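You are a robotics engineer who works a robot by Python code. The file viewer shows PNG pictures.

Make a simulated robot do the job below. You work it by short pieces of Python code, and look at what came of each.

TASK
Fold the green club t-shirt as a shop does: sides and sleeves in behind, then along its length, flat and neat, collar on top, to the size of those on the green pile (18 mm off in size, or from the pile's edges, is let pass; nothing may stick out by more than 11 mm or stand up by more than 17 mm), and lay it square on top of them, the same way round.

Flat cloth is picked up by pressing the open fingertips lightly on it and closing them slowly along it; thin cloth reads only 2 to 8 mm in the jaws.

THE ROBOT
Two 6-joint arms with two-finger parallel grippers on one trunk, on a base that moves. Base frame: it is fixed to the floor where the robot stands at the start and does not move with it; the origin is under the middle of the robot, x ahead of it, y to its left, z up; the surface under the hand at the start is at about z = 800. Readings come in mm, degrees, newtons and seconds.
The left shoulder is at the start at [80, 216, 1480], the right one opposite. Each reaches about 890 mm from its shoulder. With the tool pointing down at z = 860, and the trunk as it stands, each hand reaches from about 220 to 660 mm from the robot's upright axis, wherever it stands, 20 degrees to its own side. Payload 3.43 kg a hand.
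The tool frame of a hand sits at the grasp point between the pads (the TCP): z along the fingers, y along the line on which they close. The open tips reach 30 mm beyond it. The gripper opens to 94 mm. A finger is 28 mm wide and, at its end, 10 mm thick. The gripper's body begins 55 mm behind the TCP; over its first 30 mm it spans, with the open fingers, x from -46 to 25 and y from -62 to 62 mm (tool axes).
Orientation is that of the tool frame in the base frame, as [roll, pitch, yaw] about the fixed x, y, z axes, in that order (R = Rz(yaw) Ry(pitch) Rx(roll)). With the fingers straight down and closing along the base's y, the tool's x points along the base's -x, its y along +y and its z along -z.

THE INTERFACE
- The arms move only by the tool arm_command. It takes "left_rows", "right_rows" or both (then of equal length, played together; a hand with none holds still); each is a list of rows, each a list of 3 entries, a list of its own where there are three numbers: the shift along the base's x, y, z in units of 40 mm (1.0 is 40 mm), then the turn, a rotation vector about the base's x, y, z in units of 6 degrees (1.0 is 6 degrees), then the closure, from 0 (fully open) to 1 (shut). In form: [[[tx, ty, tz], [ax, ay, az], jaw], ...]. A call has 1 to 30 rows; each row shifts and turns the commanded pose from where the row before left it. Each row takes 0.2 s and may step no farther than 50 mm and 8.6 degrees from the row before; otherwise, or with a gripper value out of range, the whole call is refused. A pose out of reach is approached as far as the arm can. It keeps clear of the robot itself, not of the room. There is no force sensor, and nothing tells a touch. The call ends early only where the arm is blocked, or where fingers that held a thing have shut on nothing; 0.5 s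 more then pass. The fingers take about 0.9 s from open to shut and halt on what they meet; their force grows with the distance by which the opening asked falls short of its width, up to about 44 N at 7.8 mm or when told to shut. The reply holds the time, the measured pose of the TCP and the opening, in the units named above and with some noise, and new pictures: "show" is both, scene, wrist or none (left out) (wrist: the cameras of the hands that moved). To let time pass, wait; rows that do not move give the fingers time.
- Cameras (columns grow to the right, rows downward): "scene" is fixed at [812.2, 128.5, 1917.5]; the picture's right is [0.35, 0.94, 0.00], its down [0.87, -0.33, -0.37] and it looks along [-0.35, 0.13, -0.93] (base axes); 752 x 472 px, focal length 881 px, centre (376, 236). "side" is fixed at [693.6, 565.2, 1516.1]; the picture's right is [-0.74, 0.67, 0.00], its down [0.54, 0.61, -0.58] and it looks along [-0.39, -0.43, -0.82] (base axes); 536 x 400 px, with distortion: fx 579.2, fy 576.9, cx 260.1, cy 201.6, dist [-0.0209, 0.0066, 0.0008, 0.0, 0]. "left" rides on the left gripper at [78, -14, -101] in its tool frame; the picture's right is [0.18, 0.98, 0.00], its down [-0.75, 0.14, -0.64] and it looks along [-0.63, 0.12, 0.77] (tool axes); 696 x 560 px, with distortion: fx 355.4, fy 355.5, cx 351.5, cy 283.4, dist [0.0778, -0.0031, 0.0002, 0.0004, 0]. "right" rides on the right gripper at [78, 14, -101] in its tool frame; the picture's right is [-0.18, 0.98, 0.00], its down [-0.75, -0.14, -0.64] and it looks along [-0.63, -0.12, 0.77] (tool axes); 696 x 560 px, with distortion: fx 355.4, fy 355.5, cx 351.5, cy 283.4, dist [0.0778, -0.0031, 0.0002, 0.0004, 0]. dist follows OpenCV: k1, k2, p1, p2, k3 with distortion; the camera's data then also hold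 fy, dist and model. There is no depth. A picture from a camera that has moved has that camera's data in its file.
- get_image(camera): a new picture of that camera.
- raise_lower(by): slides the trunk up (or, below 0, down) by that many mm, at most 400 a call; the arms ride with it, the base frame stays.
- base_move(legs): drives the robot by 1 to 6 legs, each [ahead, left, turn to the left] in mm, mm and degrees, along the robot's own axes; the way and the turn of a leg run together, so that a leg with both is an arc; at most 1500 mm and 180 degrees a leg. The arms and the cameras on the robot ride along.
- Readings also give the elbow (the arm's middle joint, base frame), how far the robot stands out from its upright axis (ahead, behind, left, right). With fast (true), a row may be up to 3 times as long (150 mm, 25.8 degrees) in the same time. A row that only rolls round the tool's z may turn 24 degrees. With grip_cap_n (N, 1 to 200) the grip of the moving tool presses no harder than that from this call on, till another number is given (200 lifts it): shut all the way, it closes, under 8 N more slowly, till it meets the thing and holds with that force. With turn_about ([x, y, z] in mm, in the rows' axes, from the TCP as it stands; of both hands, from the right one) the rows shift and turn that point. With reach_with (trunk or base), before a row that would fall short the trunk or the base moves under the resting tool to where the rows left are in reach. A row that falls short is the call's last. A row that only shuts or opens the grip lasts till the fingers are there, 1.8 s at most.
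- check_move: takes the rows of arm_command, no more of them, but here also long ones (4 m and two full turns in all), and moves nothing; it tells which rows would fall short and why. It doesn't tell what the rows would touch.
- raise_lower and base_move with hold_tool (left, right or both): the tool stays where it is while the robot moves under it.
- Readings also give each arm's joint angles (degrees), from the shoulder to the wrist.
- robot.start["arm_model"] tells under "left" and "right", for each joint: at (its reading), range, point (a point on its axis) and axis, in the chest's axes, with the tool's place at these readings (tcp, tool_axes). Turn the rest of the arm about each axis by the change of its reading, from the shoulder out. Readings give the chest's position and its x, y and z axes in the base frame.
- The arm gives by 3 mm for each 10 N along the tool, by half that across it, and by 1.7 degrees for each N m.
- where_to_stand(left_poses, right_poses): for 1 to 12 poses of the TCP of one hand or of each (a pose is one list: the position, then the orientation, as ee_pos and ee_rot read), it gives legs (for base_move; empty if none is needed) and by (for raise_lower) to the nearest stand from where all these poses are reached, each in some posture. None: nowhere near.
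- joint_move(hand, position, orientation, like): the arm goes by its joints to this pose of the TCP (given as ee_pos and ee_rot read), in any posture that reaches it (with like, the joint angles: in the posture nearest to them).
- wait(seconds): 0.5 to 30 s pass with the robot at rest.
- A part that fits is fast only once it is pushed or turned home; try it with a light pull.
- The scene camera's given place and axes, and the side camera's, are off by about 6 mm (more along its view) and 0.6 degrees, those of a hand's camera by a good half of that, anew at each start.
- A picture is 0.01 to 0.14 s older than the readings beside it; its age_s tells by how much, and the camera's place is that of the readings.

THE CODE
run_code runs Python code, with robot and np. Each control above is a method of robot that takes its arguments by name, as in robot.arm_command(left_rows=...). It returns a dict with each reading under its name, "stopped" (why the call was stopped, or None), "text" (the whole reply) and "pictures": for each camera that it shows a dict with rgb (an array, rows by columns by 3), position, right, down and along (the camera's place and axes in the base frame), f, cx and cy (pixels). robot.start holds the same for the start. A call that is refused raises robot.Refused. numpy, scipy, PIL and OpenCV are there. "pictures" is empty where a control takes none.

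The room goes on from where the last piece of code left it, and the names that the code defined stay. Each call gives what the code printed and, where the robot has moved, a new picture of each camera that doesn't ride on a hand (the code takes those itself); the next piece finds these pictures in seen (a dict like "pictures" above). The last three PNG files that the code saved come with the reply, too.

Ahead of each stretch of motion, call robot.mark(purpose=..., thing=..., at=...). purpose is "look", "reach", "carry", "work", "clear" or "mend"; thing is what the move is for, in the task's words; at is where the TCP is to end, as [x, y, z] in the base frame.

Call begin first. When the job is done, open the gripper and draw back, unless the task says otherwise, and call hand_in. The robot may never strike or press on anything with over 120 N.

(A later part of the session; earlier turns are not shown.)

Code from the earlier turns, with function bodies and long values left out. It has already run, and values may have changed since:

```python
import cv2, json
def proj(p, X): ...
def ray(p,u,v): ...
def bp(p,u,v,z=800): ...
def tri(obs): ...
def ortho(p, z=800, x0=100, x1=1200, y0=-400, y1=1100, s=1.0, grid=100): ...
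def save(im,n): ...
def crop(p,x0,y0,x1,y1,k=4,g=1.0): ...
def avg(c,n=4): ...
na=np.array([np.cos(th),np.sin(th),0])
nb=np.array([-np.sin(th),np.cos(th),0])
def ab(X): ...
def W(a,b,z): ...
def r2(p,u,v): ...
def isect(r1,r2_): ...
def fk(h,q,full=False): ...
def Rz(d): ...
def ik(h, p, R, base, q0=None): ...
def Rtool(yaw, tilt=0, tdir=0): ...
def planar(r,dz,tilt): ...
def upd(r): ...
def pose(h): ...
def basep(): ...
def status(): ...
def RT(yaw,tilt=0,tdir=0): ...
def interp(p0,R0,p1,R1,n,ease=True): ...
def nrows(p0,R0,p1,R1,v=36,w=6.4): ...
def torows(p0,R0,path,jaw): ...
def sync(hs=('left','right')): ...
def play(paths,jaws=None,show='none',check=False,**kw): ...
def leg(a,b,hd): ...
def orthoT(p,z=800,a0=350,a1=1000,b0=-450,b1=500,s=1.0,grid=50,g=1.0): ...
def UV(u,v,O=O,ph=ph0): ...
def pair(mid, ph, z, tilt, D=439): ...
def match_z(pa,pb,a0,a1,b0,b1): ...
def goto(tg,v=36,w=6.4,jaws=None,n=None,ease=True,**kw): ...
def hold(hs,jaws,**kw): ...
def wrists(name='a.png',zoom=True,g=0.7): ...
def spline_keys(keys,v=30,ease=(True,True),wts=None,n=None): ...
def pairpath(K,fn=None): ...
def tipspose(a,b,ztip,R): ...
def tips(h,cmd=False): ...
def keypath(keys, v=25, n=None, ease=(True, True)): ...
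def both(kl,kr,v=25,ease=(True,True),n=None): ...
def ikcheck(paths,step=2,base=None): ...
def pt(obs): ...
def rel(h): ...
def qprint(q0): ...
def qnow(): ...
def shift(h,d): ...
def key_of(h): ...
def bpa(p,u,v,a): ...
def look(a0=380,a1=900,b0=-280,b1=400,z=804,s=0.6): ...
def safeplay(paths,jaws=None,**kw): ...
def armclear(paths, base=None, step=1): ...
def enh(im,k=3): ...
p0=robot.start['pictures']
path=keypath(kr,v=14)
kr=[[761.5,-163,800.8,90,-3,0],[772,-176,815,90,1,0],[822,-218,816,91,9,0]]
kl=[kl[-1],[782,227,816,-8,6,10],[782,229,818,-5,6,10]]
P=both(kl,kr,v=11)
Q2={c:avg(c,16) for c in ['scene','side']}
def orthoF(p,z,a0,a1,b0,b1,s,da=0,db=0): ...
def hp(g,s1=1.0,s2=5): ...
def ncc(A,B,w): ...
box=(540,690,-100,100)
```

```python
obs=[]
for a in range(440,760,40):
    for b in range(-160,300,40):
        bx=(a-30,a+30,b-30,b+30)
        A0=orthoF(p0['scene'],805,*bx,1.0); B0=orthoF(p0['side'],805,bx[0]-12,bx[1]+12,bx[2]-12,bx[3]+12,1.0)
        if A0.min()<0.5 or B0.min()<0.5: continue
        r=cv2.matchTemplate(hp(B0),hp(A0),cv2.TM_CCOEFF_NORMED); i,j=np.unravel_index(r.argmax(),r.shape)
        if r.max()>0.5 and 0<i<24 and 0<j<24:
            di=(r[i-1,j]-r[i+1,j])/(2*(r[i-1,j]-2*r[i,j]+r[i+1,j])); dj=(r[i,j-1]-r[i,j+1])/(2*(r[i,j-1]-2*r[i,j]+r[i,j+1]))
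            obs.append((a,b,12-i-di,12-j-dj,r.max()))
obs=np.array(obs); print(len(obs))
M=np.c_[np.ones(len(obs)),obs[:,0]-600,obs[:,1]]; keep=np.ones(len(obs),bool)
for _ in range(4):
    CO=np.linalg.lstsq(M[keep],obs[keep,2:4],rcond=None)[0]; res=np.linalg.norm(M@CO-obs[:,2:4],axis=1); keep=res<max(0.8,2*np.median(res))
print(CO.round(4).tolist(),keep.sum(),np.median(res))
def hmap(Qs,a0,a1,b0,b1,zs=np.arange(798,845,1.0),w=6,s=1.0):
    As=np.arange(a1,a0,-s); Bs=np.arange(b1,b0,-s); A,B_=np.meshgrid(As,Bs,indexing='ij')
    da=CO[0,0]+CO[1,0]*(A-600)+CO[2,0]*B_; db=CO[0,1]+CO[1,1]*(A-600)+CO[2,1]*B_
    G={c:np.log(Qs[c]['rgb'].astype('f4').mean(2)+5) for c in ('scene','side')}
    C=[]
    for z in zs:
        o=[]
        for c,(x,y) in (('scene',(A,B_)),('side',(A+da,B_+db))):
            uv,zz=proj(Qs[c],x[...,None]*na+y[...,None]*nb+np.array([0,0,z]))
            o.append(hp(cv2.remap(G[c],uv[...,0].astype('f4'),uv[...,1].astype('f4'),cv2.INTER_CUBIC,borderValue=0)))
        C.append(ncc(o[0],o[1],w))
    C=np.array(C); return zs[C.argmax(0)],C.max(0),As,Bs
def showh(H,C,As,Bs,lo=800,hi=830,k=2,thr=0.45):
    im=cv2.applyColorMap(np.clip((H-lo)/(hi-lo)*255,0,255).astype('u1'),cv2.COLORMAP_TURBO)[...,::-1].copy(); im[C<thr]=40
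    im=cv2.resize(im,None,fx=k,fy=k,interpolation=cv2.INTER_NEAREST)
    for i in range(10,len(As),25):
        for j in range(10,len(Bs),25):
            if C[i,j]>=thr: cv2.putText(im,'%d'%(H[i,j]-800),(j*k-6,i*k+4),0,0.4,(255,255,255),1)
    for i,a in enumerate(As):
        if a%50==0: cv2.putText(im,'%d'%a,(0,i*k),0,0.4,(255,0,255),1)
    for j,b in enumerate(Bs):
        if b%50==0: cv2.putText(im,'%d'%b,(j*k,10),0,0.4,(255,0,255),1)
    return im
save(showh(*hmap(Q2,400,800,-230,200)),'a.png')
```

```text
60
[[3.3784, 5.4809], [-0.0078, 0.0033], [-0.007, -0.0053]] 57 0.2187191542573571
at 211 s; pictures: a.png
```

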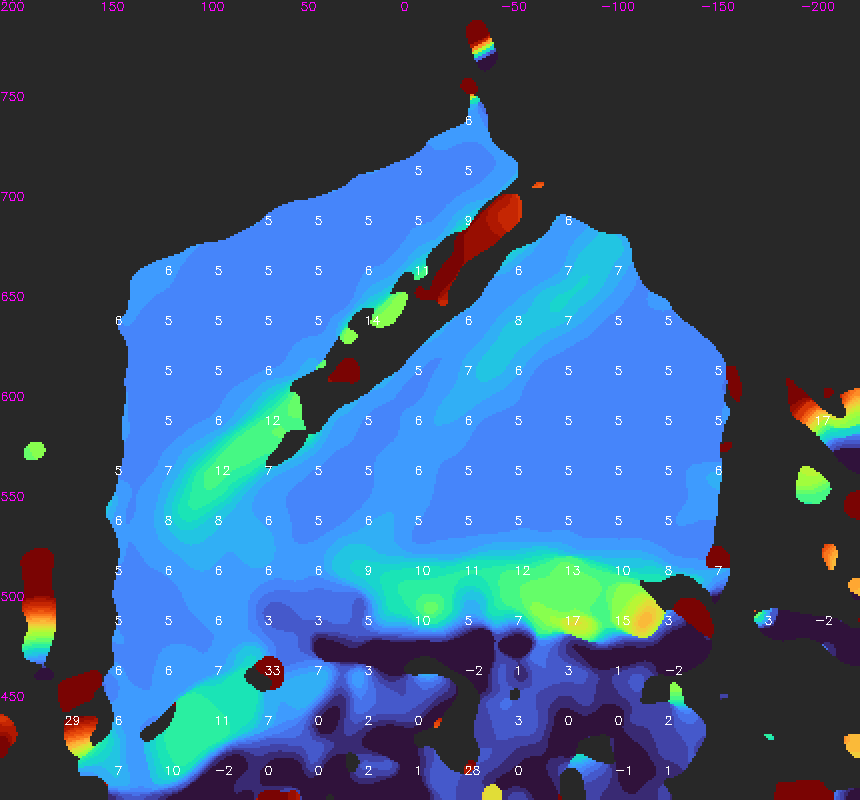

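```python
I0=hp(orthoF(p0['scene'],805,440,860,-200,320,1.0),0.8,4)
I1=hp(orthoF(Q2['scene'],805,440,860,-200,320,1.0),0.8,4)
def rc(a,b): return int(860-a),int(320-b)
def peaks(r,n=6):
    r=r.copy(); out=[]
    for _ in range(n):
        i,j=np.unravel_index(r.argmax(),r.shape); out.append((round(float(r[i,j]),2),int(i),int(j))); r[max(0,i-8):i+9,max(0,j-8):j+9]=-1
    return out
for I,name,cs in((I0,'start',[(540,-80),(560,40),(620,-40)]),(I1,'now',[(720,100),(570,-80),(660,160)])):
    for a,b in cs:
        i,j=rc(a,b); T=I[i-25:i+26,j-25:j+26]
        r=cv2.matchTemplate(I,T,cv2.TM_CCOEFF_NORMED)
        print(name,(a,b),[(s,860-(y+25)-a,320-(x+25)-b) for s,y,x in peaks(r)])
save(np.clip(128+np.hstack([I0,I1])*2500,0,255).astype('u1'),'a.png')
```

```text
start (540, -80) [(1.0, 0, 0), (0.5, 257, -2), (0.4, 295, 38), (0.4, 278, 20), (0.35, 229, -32), (0.28, 64, 305)]
start (560, 40) [(1.0, 0, 0), (0.35, 235, -124), (0.26, 31, -176), (0.26, -31, 150), (0.25, 194, -19), (0.25, -57, -52)]
start (620, -40) [(1.0, 0, 0), (0.42, 165, -54), (0.27, 158, 94), (0.26, 202, -15), (0.25, -119, 42), (0.23, 119, 41)]
now (720, 100) [(1.0, 0, 0), (0.26, 4, -58), (0.25, -21, -63), (0.24, -143, -152), (0.24, -2, 46), (0.24, 24, 5)]
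now (570, -80) [(1.0, 0, 0), (0.31, 265, 38), (0.24, -15, -13), (0.24, 73, 36), (0.24, -75, 211), (0.24, -13, -29)]
now (660, 160) [(1.0, 0, 0), (0.69, 174, -203), (0.42, 126, -253), (0.27, 147, -231), (0.22, 83, -34), (0.21, 135, -244)]
at 211 s; pictures: a.png
```

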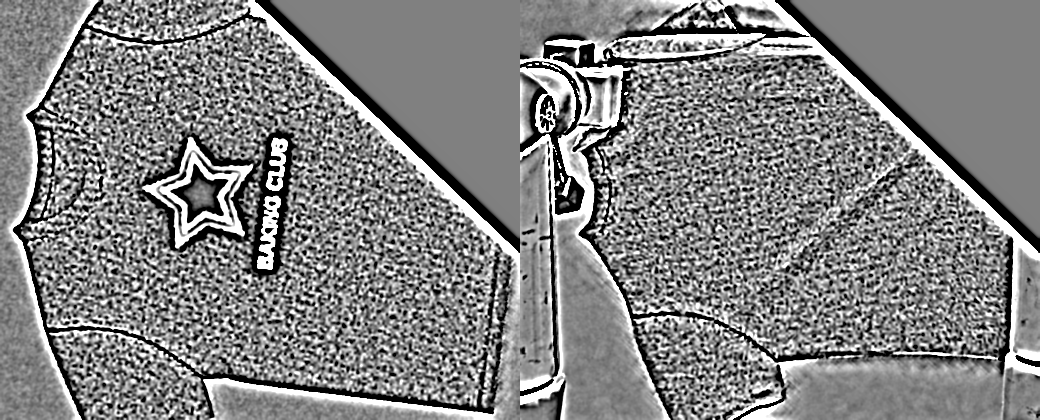

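```python
for (a,b) in [(570,-80),(700,120),(600,150)]:
    i,j=rc(a,b); res=[]
    for mir in (1,-1):
      for fl in (1,-1):
        for ang in range(-16,17,4):
            for sa in (0.86,0.93,1.0):
                for sb in (0.93,1.0):
                    c,s_=np.cos(np.radians(ang)),np.sin(np.radians(ang))
                    y,x=np.mgrid[-24:25,-24:25].astype('f4')
                    yy=(c*y-s_*x)*sa*mir; xx=(s_*y+c*x)*sb*fl
                    T=cv2.remap(I1,(j+xx).astype('f4'),(i+yy).astype('f4'),cv2.INTER_LINEAR)
                    r=cv2.matchTemplate(I0,T,cv2.TM_CCOEFF_NORMED); k=np.unravel_index(r.argmax(),r.shape)
                    res.append((round(float(r.max()),2),mir,fl,ang,sa,sb,860-k[0]-24,320-k[1]-24))
    print((a,b),[tuple(map(float,x)) for x in sorted(res)[::-1][:3]])
```

```text
(570, -80) [(0.76, -1.0, -1.0, -4.0, 1.0, 0.93, 794.0, -83.0), (0.7, 1.0, -1.0, 4.0, 1.0, 0.93, 834.0, -41.0), (0.69, -1.0, -1.0, 16.0, 0.93, 1.0, 836.0, -39.0)]
(700, 120) [(0.83, 1.0, 1.0, 0.0, 0.86, 0.93, 794.0, -83.0), (0.73, 1.0, 1.0, -4.0, 0.86, 1.0, 807.0, -70.0), (0.62, 1.0, 1.0, 8.0, 1.0, 0.93, 836.0, -39.0)]
(600, 150) [(0.92, 1.0, 1.0, 12.0, 1.0, 0.93, 817.0, -59.0), (0.76, -1.0, 1.0, 12.0, 1.0, 1.0, 787.0, -91.0), (0.73, 1.0, 1.0, 0.0, 1.0, 1.0, 791.0, -86.0)]
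at 211 s; pictures: none, as the robot has not moved
```

```python
I0n=I0+np.random.randn(*I0.shape).astype('f4')*0.003
for (a,b) in [(570,-80),(700,120),(600,150)]:
    i,j=rc(a,b); res=[]
    for mir in (1,-1):
      for fl in (1,-1):
        for ang in range(-16,17,4):
            for sa in (0.86,0.93,1.0):
                for sb in (0.93,1.0):
                    c,s_=np.cos(np.radians(ang)),np.sin(np.radians(ang))
                    y,x=np.mgrid[-24:25,-24:25].astype('f4')
                    yy=(c*y-s_*x)*sa*mir; xx=(s_*y+c*x)*sb*fl
                    T=cv2.remap(I1,(j+xx).astype('f4'),(i+yy).astype('f4'),cv2.INTER_LINEAR)
                    r=cv2.matchTemplate(I0n,T,cv2.TM_CCOEFF_NORMED); k=np.unravel_index(r.argmax(),r.shape)
                    res.append((round(float(r.max()),2),mir,fl,ang,sa,sb,860-k[0]-24,320-k[1]-24))
    print((a,b),[tuple(map(float,x)) for x in sorted(res)[::-1][:3]])
```

```text
(570, -80) [(0.32, 1.0, 1.0, 12.0, 0.86, 1.0, 711.0, 232.0), (0.32, 1.0, -1.0, 12.0, 0.86, 0.93, 579.0, 226.0), (0.31, 1.0, -1.0, 12.0, 1.0, 1.0, 502.0, 15.0)]
(700, 120) [(0.33, 1.0, -1.0, -12.0, 0.86, 0.93, 610.0, -7.0), (0.31, 1.0, -1.0, 4.0, 0.93, 1.0, 557.0, -61.0), (0.31, 1.0, -1.0, -8.0, 0.93, 0.93, 731.0, 267.0)]
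(600, 150) [(0.29, -1.0, 1.0, 12.0, 0.93, 1.0, 521.0, 97.0), (0.29, -1.0, 1.0, 12.0, 0.93, 0.93, 759.0, 37.0), (0.28, 1.0, 1.0, 12.0, 0.86, 0.93, 672.0, 9.0)]
at 211 s; pictures: none, as the robot has not moved
```

```python
kl=[kl[-1],[783,225,812,-5,5,10],[784,222,807,-5,5,10]]
kr=[kr[-1],[823,-210,812,90,8,0],[825,-203,808,90,8,0]]
P=both(kl,kr,n=3)
for h in P: P[h]=P[h]+[P[h][-1]]*3
robot.mark(purpose='clear',thing='far side of the green club t-shirt',at=[float(x) for x in P['left'][-1][0]])
kl2=[kl[-1],[780,221,842,-8,7,10],[610,170,868,-38,10,5],[460,122,858,-62,8,15],[436,114,842,-66,4,24]]
kr2=[kr[-1],[820,-203,842,90,10,0],[660,-203,866,90,10,0],[522,-201,857,90,8,0],[502,-200,842,90,4,0]]
P2=both(kl2,kr2,v=36); ikcheck(P2,1)
safeplay(P,{'left':[1,1,1,0.8,0.62,0.52],'right':[1,1,1,0.8,0.62,0.52]})
robot.mark(purpose='reach',thing='near cuff and near hem corner of the green club t-shirt',at=[float(x) for x in P2['left'][-1][0]])
safeplay(P2,{'left':0.5,'right':0.5}); status()
Q=look(340,920,-320,380,804,0.6)
```

```text
n 3 dist [441.6 434.4 427. ]
n 14 dist [426.8 425.9 422.  414.  403.5 391.9 380.8 371.  360.7 350.  339.6 330.  323.8 320.9]
left maxerr 0.0 qmin [ -28.4  -13.5    0.    59.9   -5.7 -113.6  -39.1] qmax [ -1.1  35.9   0.  130.7  -1.1 -90.2  -4.9]
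right maxerr 0.0 qmin [  -0.6   -8.1    0.    48.4   -0.1 -112.6  -89.9] qmax [  0.1  42.2   0.  125.6  -0.  -81.7 -89.3]
left err [-0.3  0.5  0. ]
right err [0.4 0.6 0.4]
left err [-0.9  0.5 -0.1]
right err [-0.5  0.4  0.1]
left ab [433.1 113.6 871.8] z-axis(ab) [0.07, 0.03, -1.0] open 45.2 q [-29.4, -13.7, 0.0, 129.8, -3.6, -113.2, -38.1]
right ab [ 499.4 -199.6  872. ] z-axis(ab) [0.07, -0.0, -1.0] open 45.2 q [-0.1, -8.4, 0.0, 125.0, -0.2, -112.5, -89.7]
base ab [ 119.    11.6 1331.1] hd 23.1 t 216.8 stopped None
at 217 s; pictures: scene, side, a.png, b.png, c.png
```

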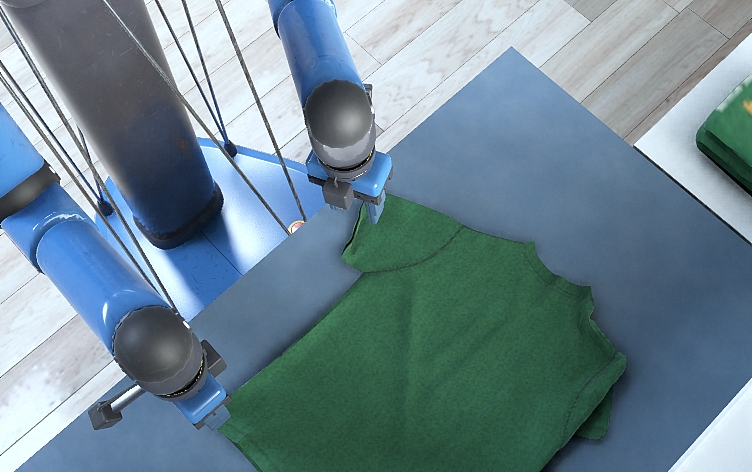

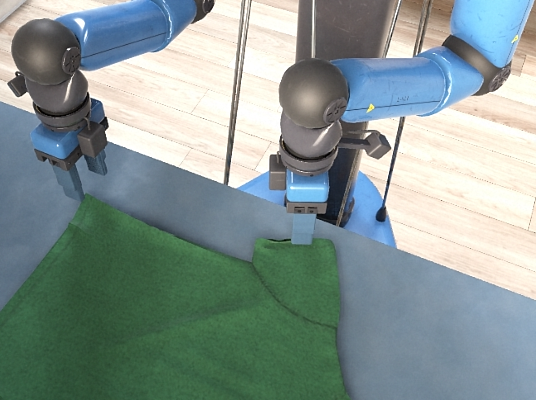

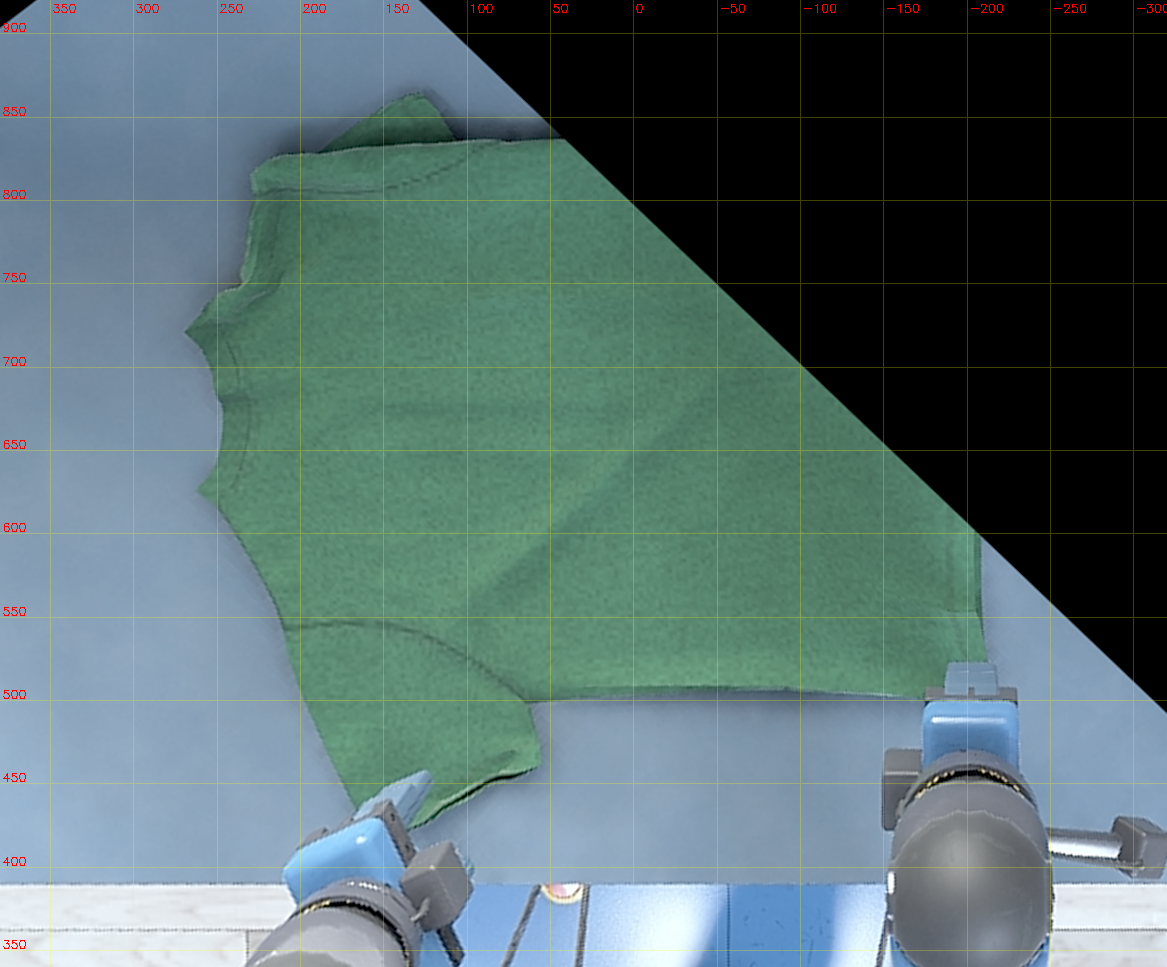

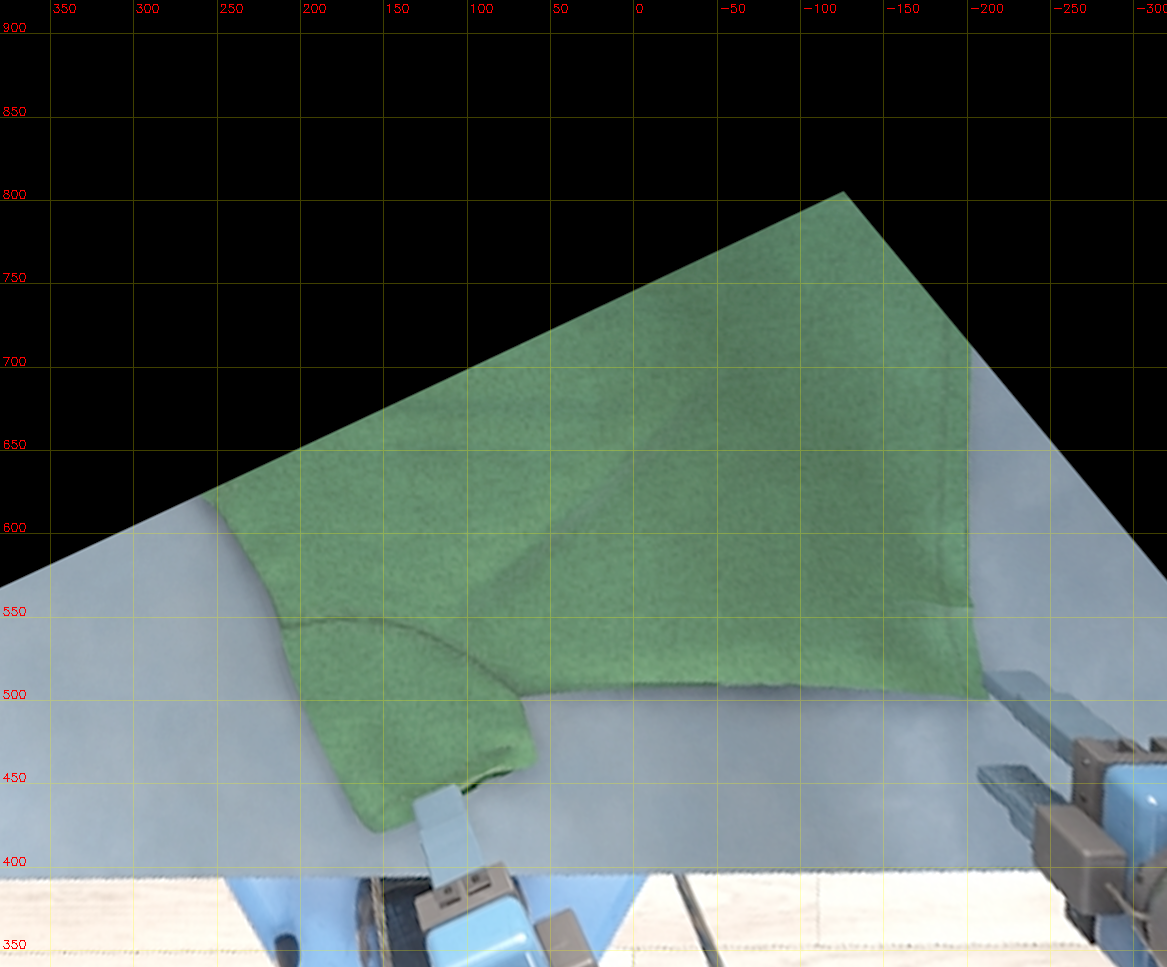

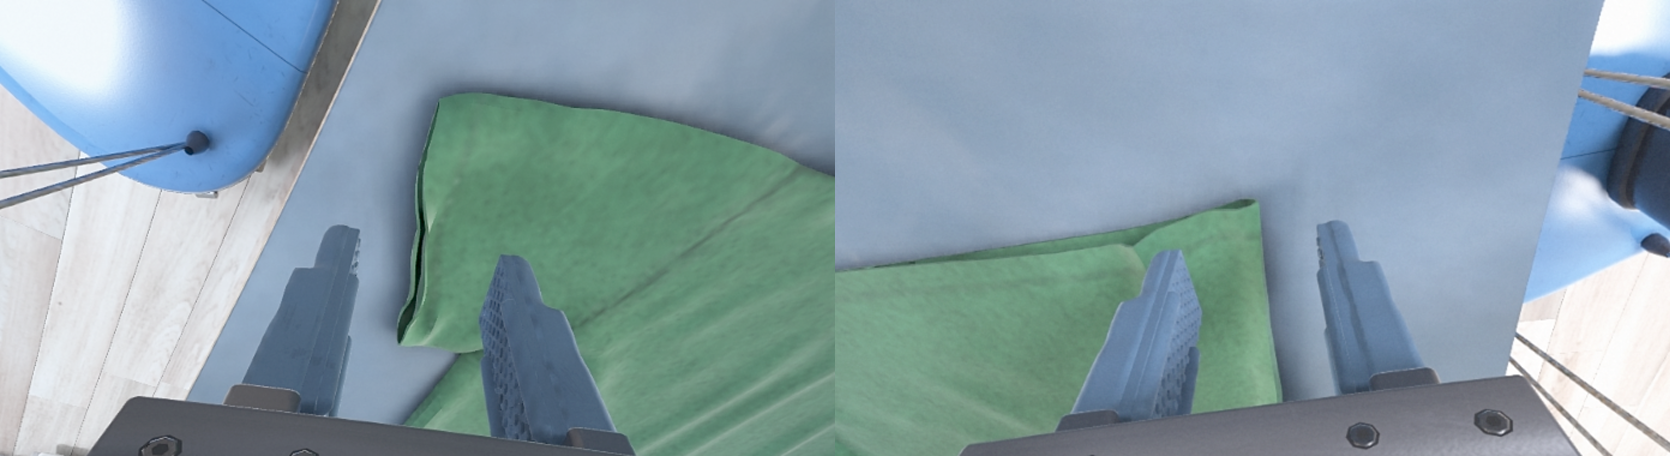

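```python
save(np.hstack([orthoT(Q['left'],806,390,530,40,200,0.25,grid=20,g=0.7),orthoT(Q['right'],806,440,580,-260,-100,0.25,grid=20,g=0.7)]),'a.png')
Q2={c:avg(c,12) for c in ['scene','side']}
save(showh(*hmap(Q2,400,800,-230,280)),'b.png')
save(crop(Q2['scene'],480,230,680,472,5,0.65),'c.png')
```

```text
at 217 s; pictures: a.png, b.png, c.png
```

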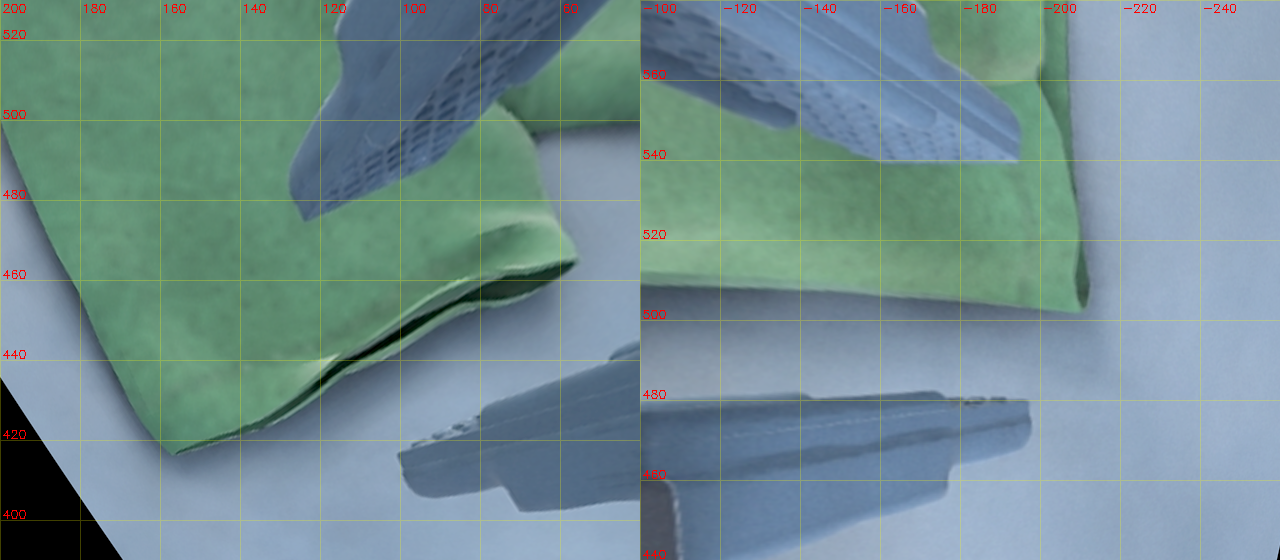

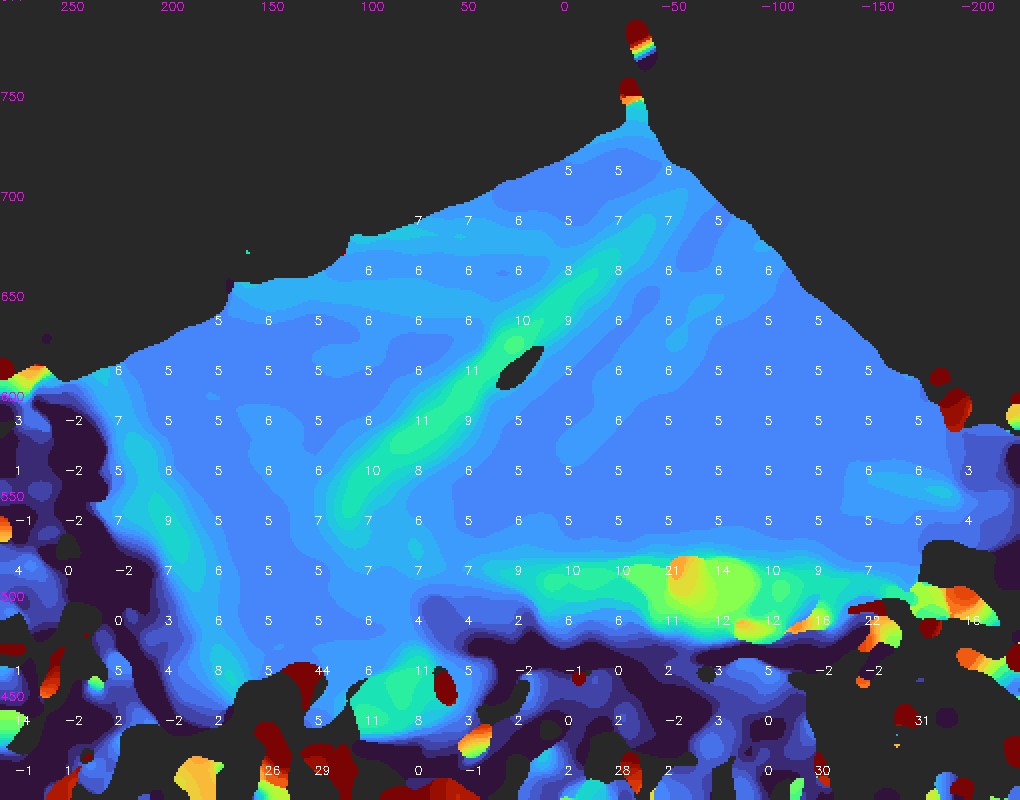

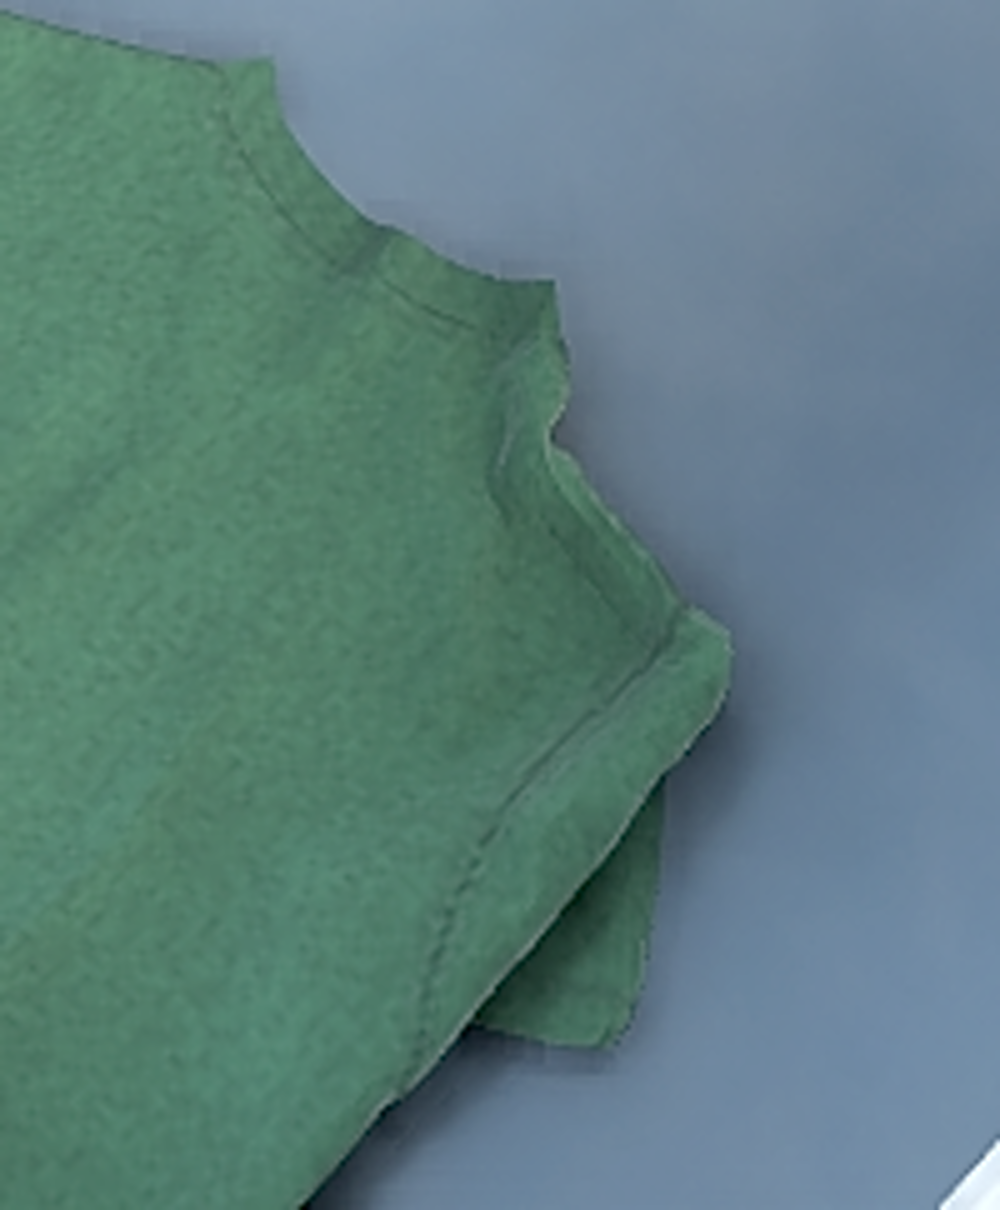

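```python
kl=[kl2[-1],[438,118,820,-65,3,25],[438,119,800.8,-65,3,25]]
kr=[kr2[-1],[505,-194,820,90,3,0],[506,-193,800.8,90,3,0]]
P=both(kl,kr,v=13)
robot.mark(purpose='reach',thing='near cuff and near hem corner of the green club t-shirt',at=[float(x) for x in P['left'][-1][0]])
safeplay(P,{'left':0.5,'right':0.5}); print(tips('left'),tips('right'))
j=[0.65,0.8,0.93,1]
hold(['left','right'],{'left':j,'right':j}); status()
Qw=wrists('c.png')
```

```text
n 6 dist [320.4 319.7 319.1 319.2 319.3 319.3]
left err [-0.2  0.1  0.9]
right err [-0.4  0.2  1.1]
[438.  119.  801.7] [ 505.6 -192.8  801.9]
left err [0.  0.1 1.1]
right err [0.5 0.4 1.8]
left ab [436.6 118.5 831.9] z-axis(ab) [0.05, 0.02, -1.0] open 4.0 q [-27.6, -14.9, 0.0, 123.3, -2.7, -106.3, -38.4]
right ab [ 505.  -192.6  832.6] z-axis(ab) [0.06, -0.0, -1.0] open 2.5 q [-1.3, -8.7, 0.0, 118.0, -0.1, -106.0, -88.5]
base ab [ 119.    11.6 1331.1] hd 23.1 t 220.9 stopped None
at 221 s; pictures: scene, side, c.png
```

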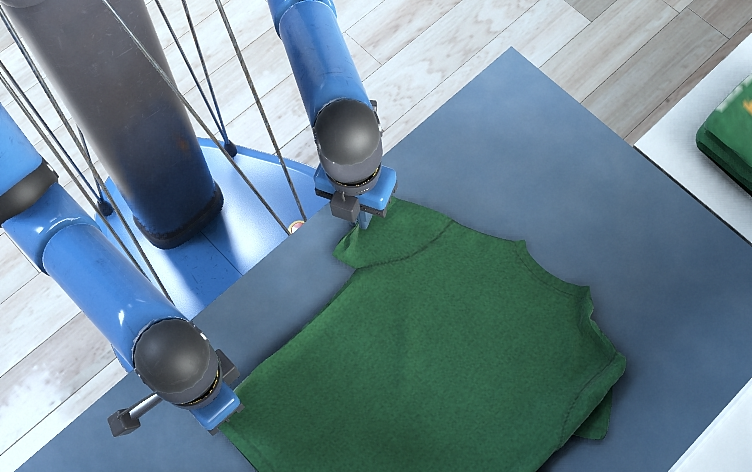

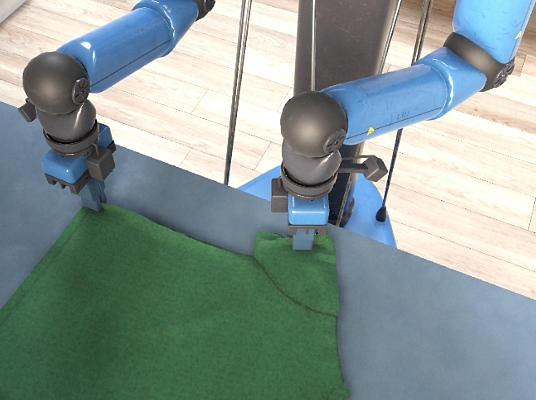

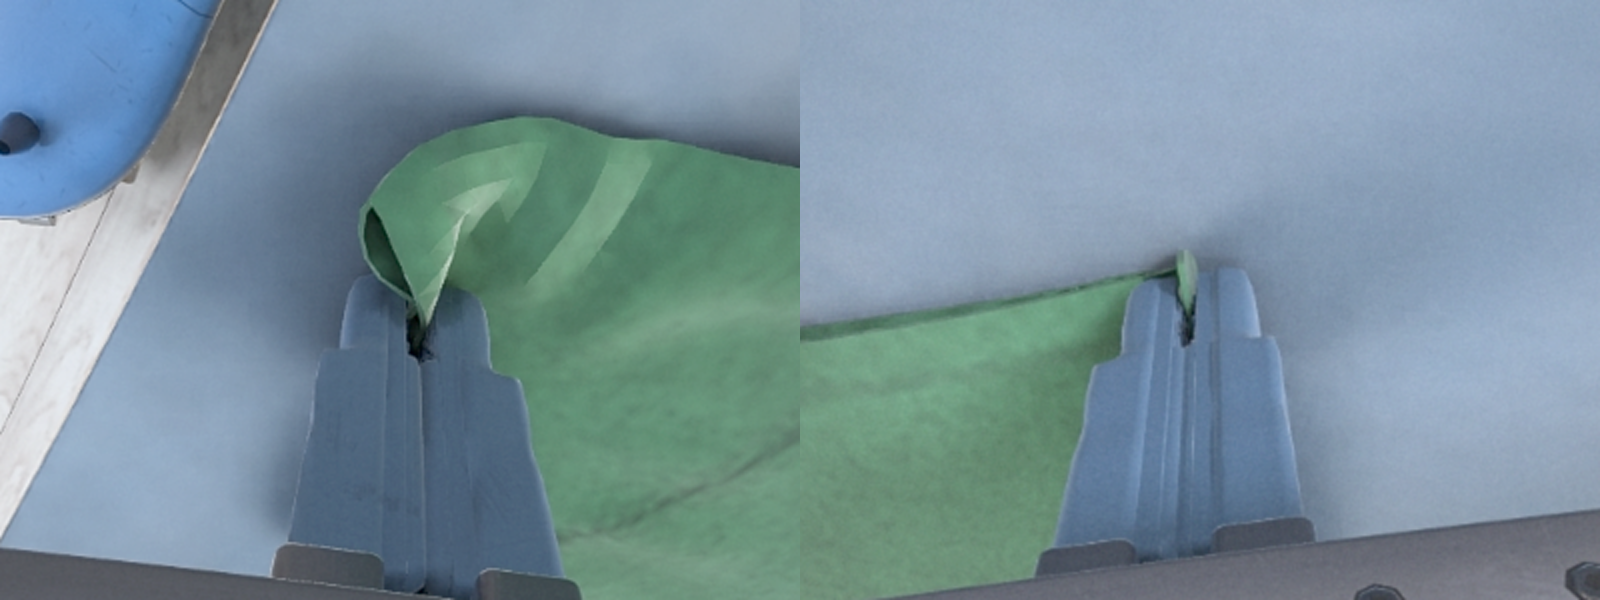

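```python
kl=[[438,119,800.8,-65,3,25],[430,122,814,-65,3,25],[350,132,822,-65,3,25]]
kr=[[506,-193,800.8,90,3,0],[498,-195,812,90,3,0],[420,-200,814,90,3,0]]
P=both(kl,kr,v=14); ikcheck(P,1)
robot.mark(purpose='work',thing='green club t-shirt: draw it flat toward the near edge',at=[float(x) for x in P['left'][-1][0]])
safeplay(P); status()
Q=look(320,900,-320,380,804,0.6)
```

```text
n 9 dist [321.  324.  327.3 330.5 333.5 336.  338.  339.  339.4]
left maxerr 0.0 qmin [ -35.7  -28.6    0.   124.3   -2.7 -108.7  -39.3] qmax [ -26.6  -15.2    0.   136.3   -2.4 -106.2  -30.2]
right maxerr 0.0 qmin [  -1.8  -22.5    0.   118.6   -0.1 -108.   -89. ] qmax [  -0.9   -8.8    0.   131.1   -0.1 -105.6  -88.1]
left err [-0.1  0.5  0.3]
right err [-0.7  0.1 -0.3]
left ab [348.5 131.8 852.3] z-axis(ab) [0.05, 0.02, -1.0] open 4.0 q [-36.6, -28.4, 0.0, 136.3, -2.6, -106.3, -29.3]
right ab [ 417.7 -199.9  843.7] z-axis(ab) [0.05, 0.0, -1.0] open 2.5 q [0.2, -22.8, 0.0, 131.3, 0.1, -105.4, -89.9]
base ab [ 119.    11.6 1331.1] hd 23.1 t 223.2 stopped None
at 223 s; pictures: scene, side, a.png, b.png, c.png
```

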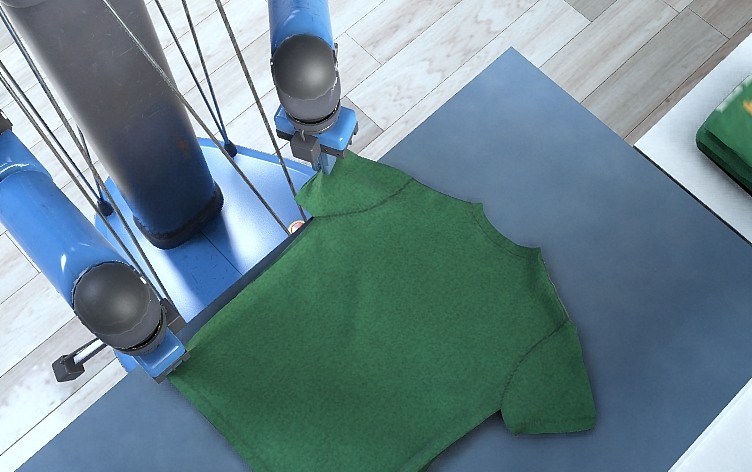

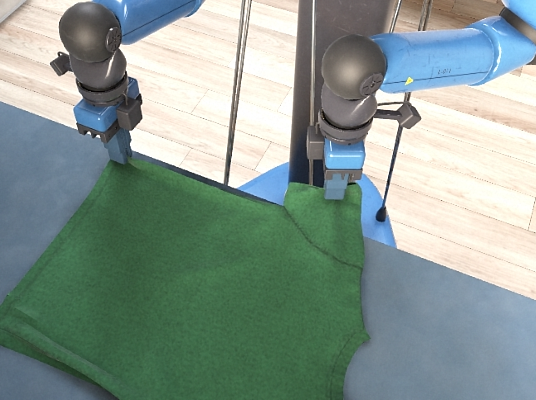

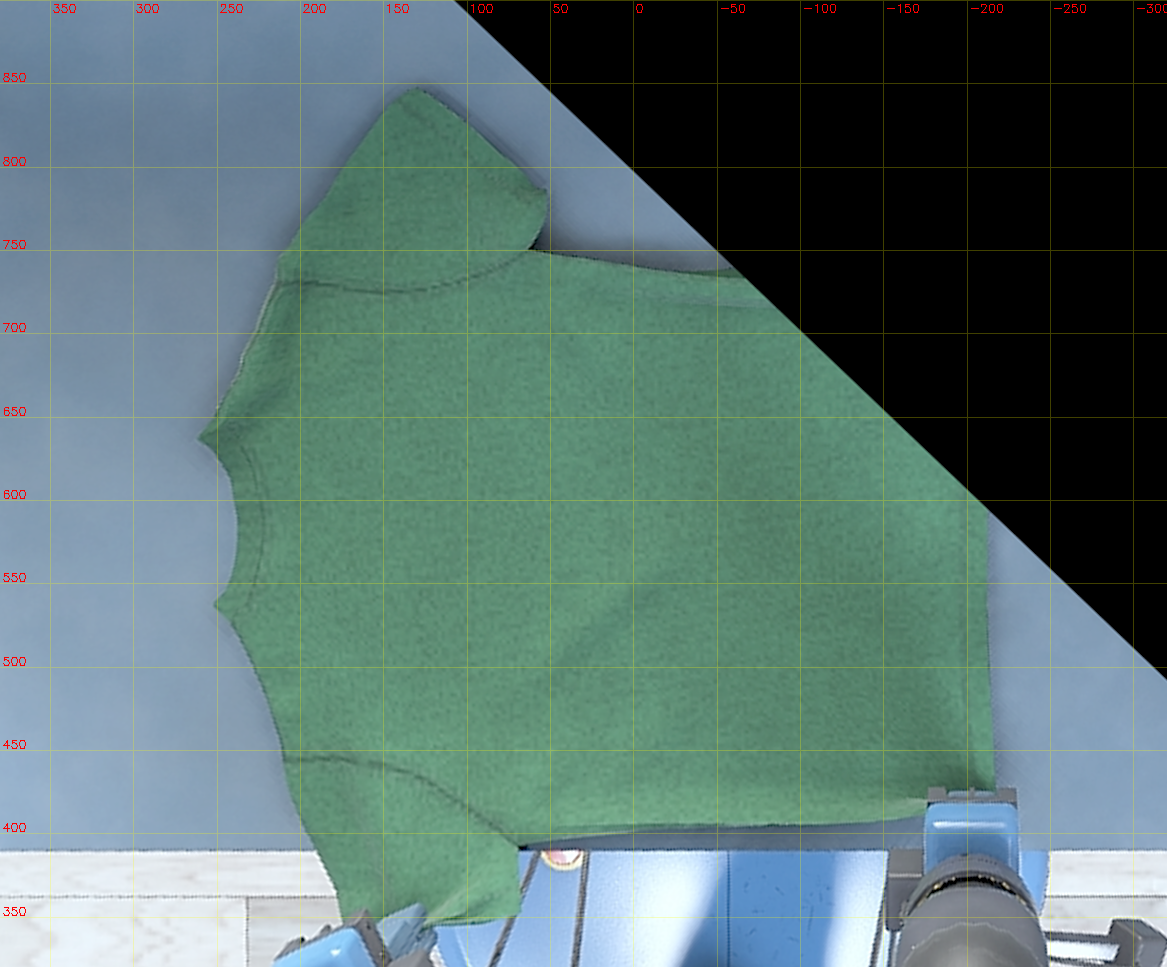

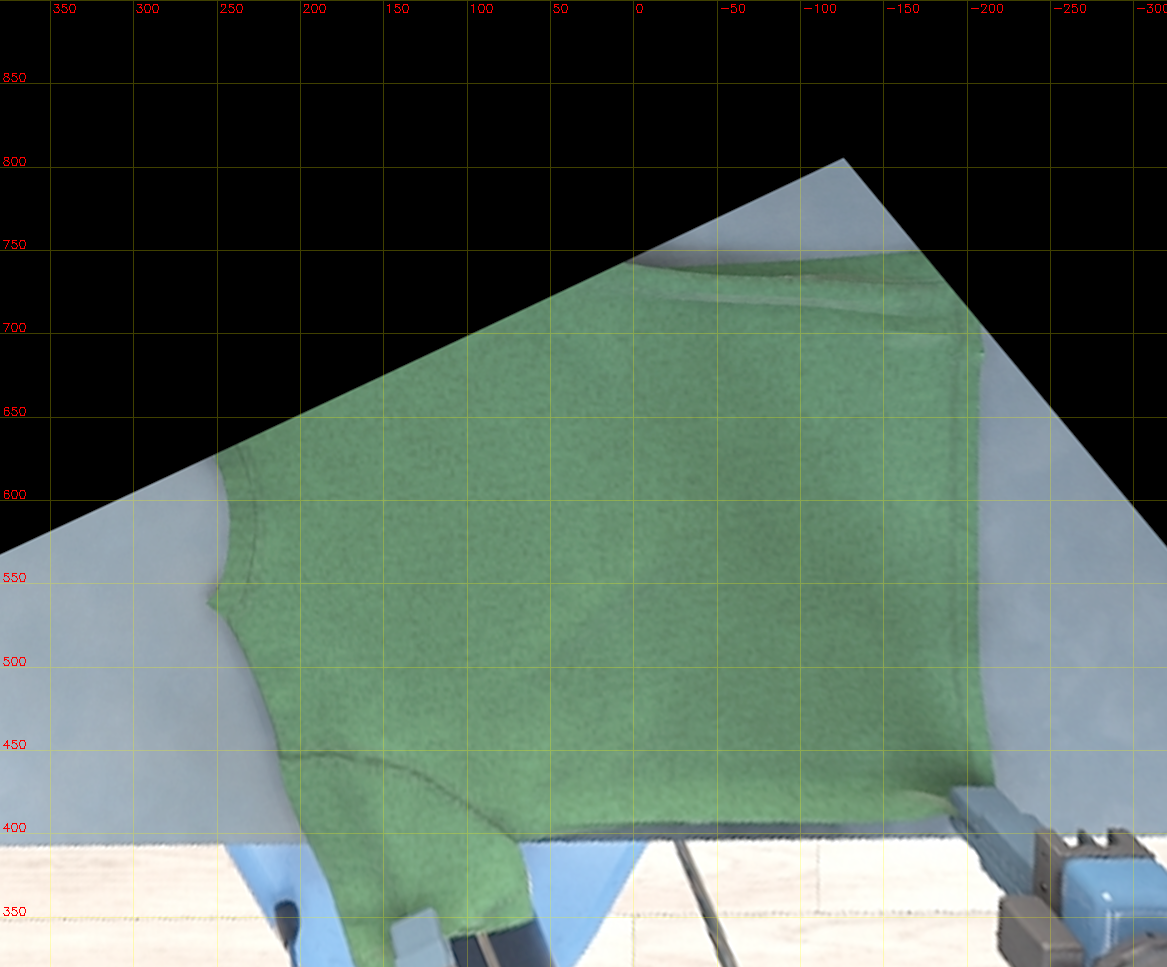

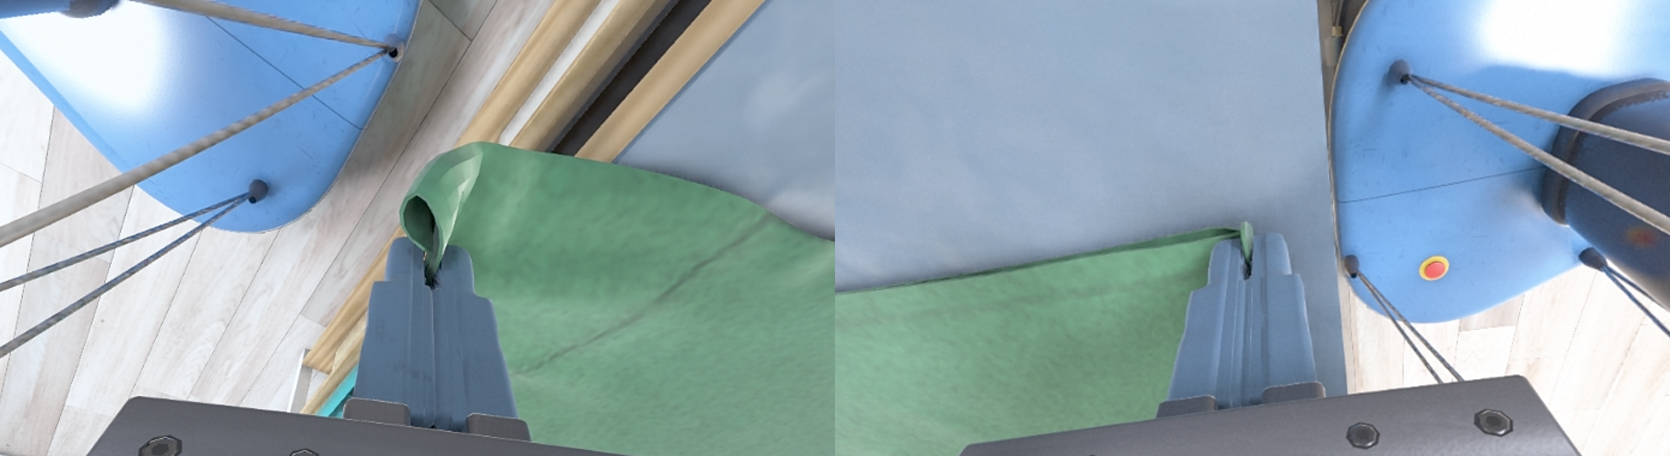

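```python
kl=[kl[-1],[388,132,868,-72,12,0],[450,130,916,-84,25,0],[510,128,923,-96,25,0],[575,126,874,-110,11,0],[614,125,819,-118,0,0]]
kr=[kr[-1],[425,-200,826,90,4,0],[452,-201,849,90,7,0],[486,-202,856,90,7,0],[513,-202,837,89,3,0],[526,-203,815,88,0,0]]
P=both(kl,kr,v=17); ikcheck(P,1)
robot.mark(purpose='work',thing='green club t-shirt: fold near side and sleeve in',at=[float(x) for x in P['left'][-1][0]])
safeplay(P); status()
Q=look(380,900,-300,330,806,0.55)
```

```text
n 21 dist [338.7 337.7 337.  336.7 336.8 337.2 337.6 337.8 337.6 337.5 337.5 337.6 337.2 336.6 336.  335.8 336.1 336.8 338.  339.  339.6]
left maxerr 0.0 qmin [ -35.9  -28.3    0.    96.2  -13.6 -110.8 -104.2] qmax [ -14.    12.7    0.   146.8    0.  -101.9  -31.1]
right maxerr 0.0 qmin [  -0.9  -22.5    0.   114.6   -0.1 -112.8  -89.6] qmax [  -0.    -3.     0.   134.5   -0.  -105.8  -87.9]
left err [-0.3  0.2  0. ]
right err [-0.4  0.5 -0.6]
left ab [613.7 125.2 849. ] z-axis(ab) [0.0, -0.0, -1.0] open 3.6 q [-14.5, 12.5, 0.0, 96.5, -0.1, -108.8, -103.7]
right ab [ 525.6 -202.5  844.4] z-axis(ab) [0.0, -0.0, -1.0] open 2.5 q [0.4, -3.4, 0.0, 115.0, -0.2, -111.3, -88.2]
base ab [ 119.    11.6 1331.1] hd 23.1 t 228.1 stopped None
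at 228 s; pictures: scene, side, a.png, b.png, c.png
```

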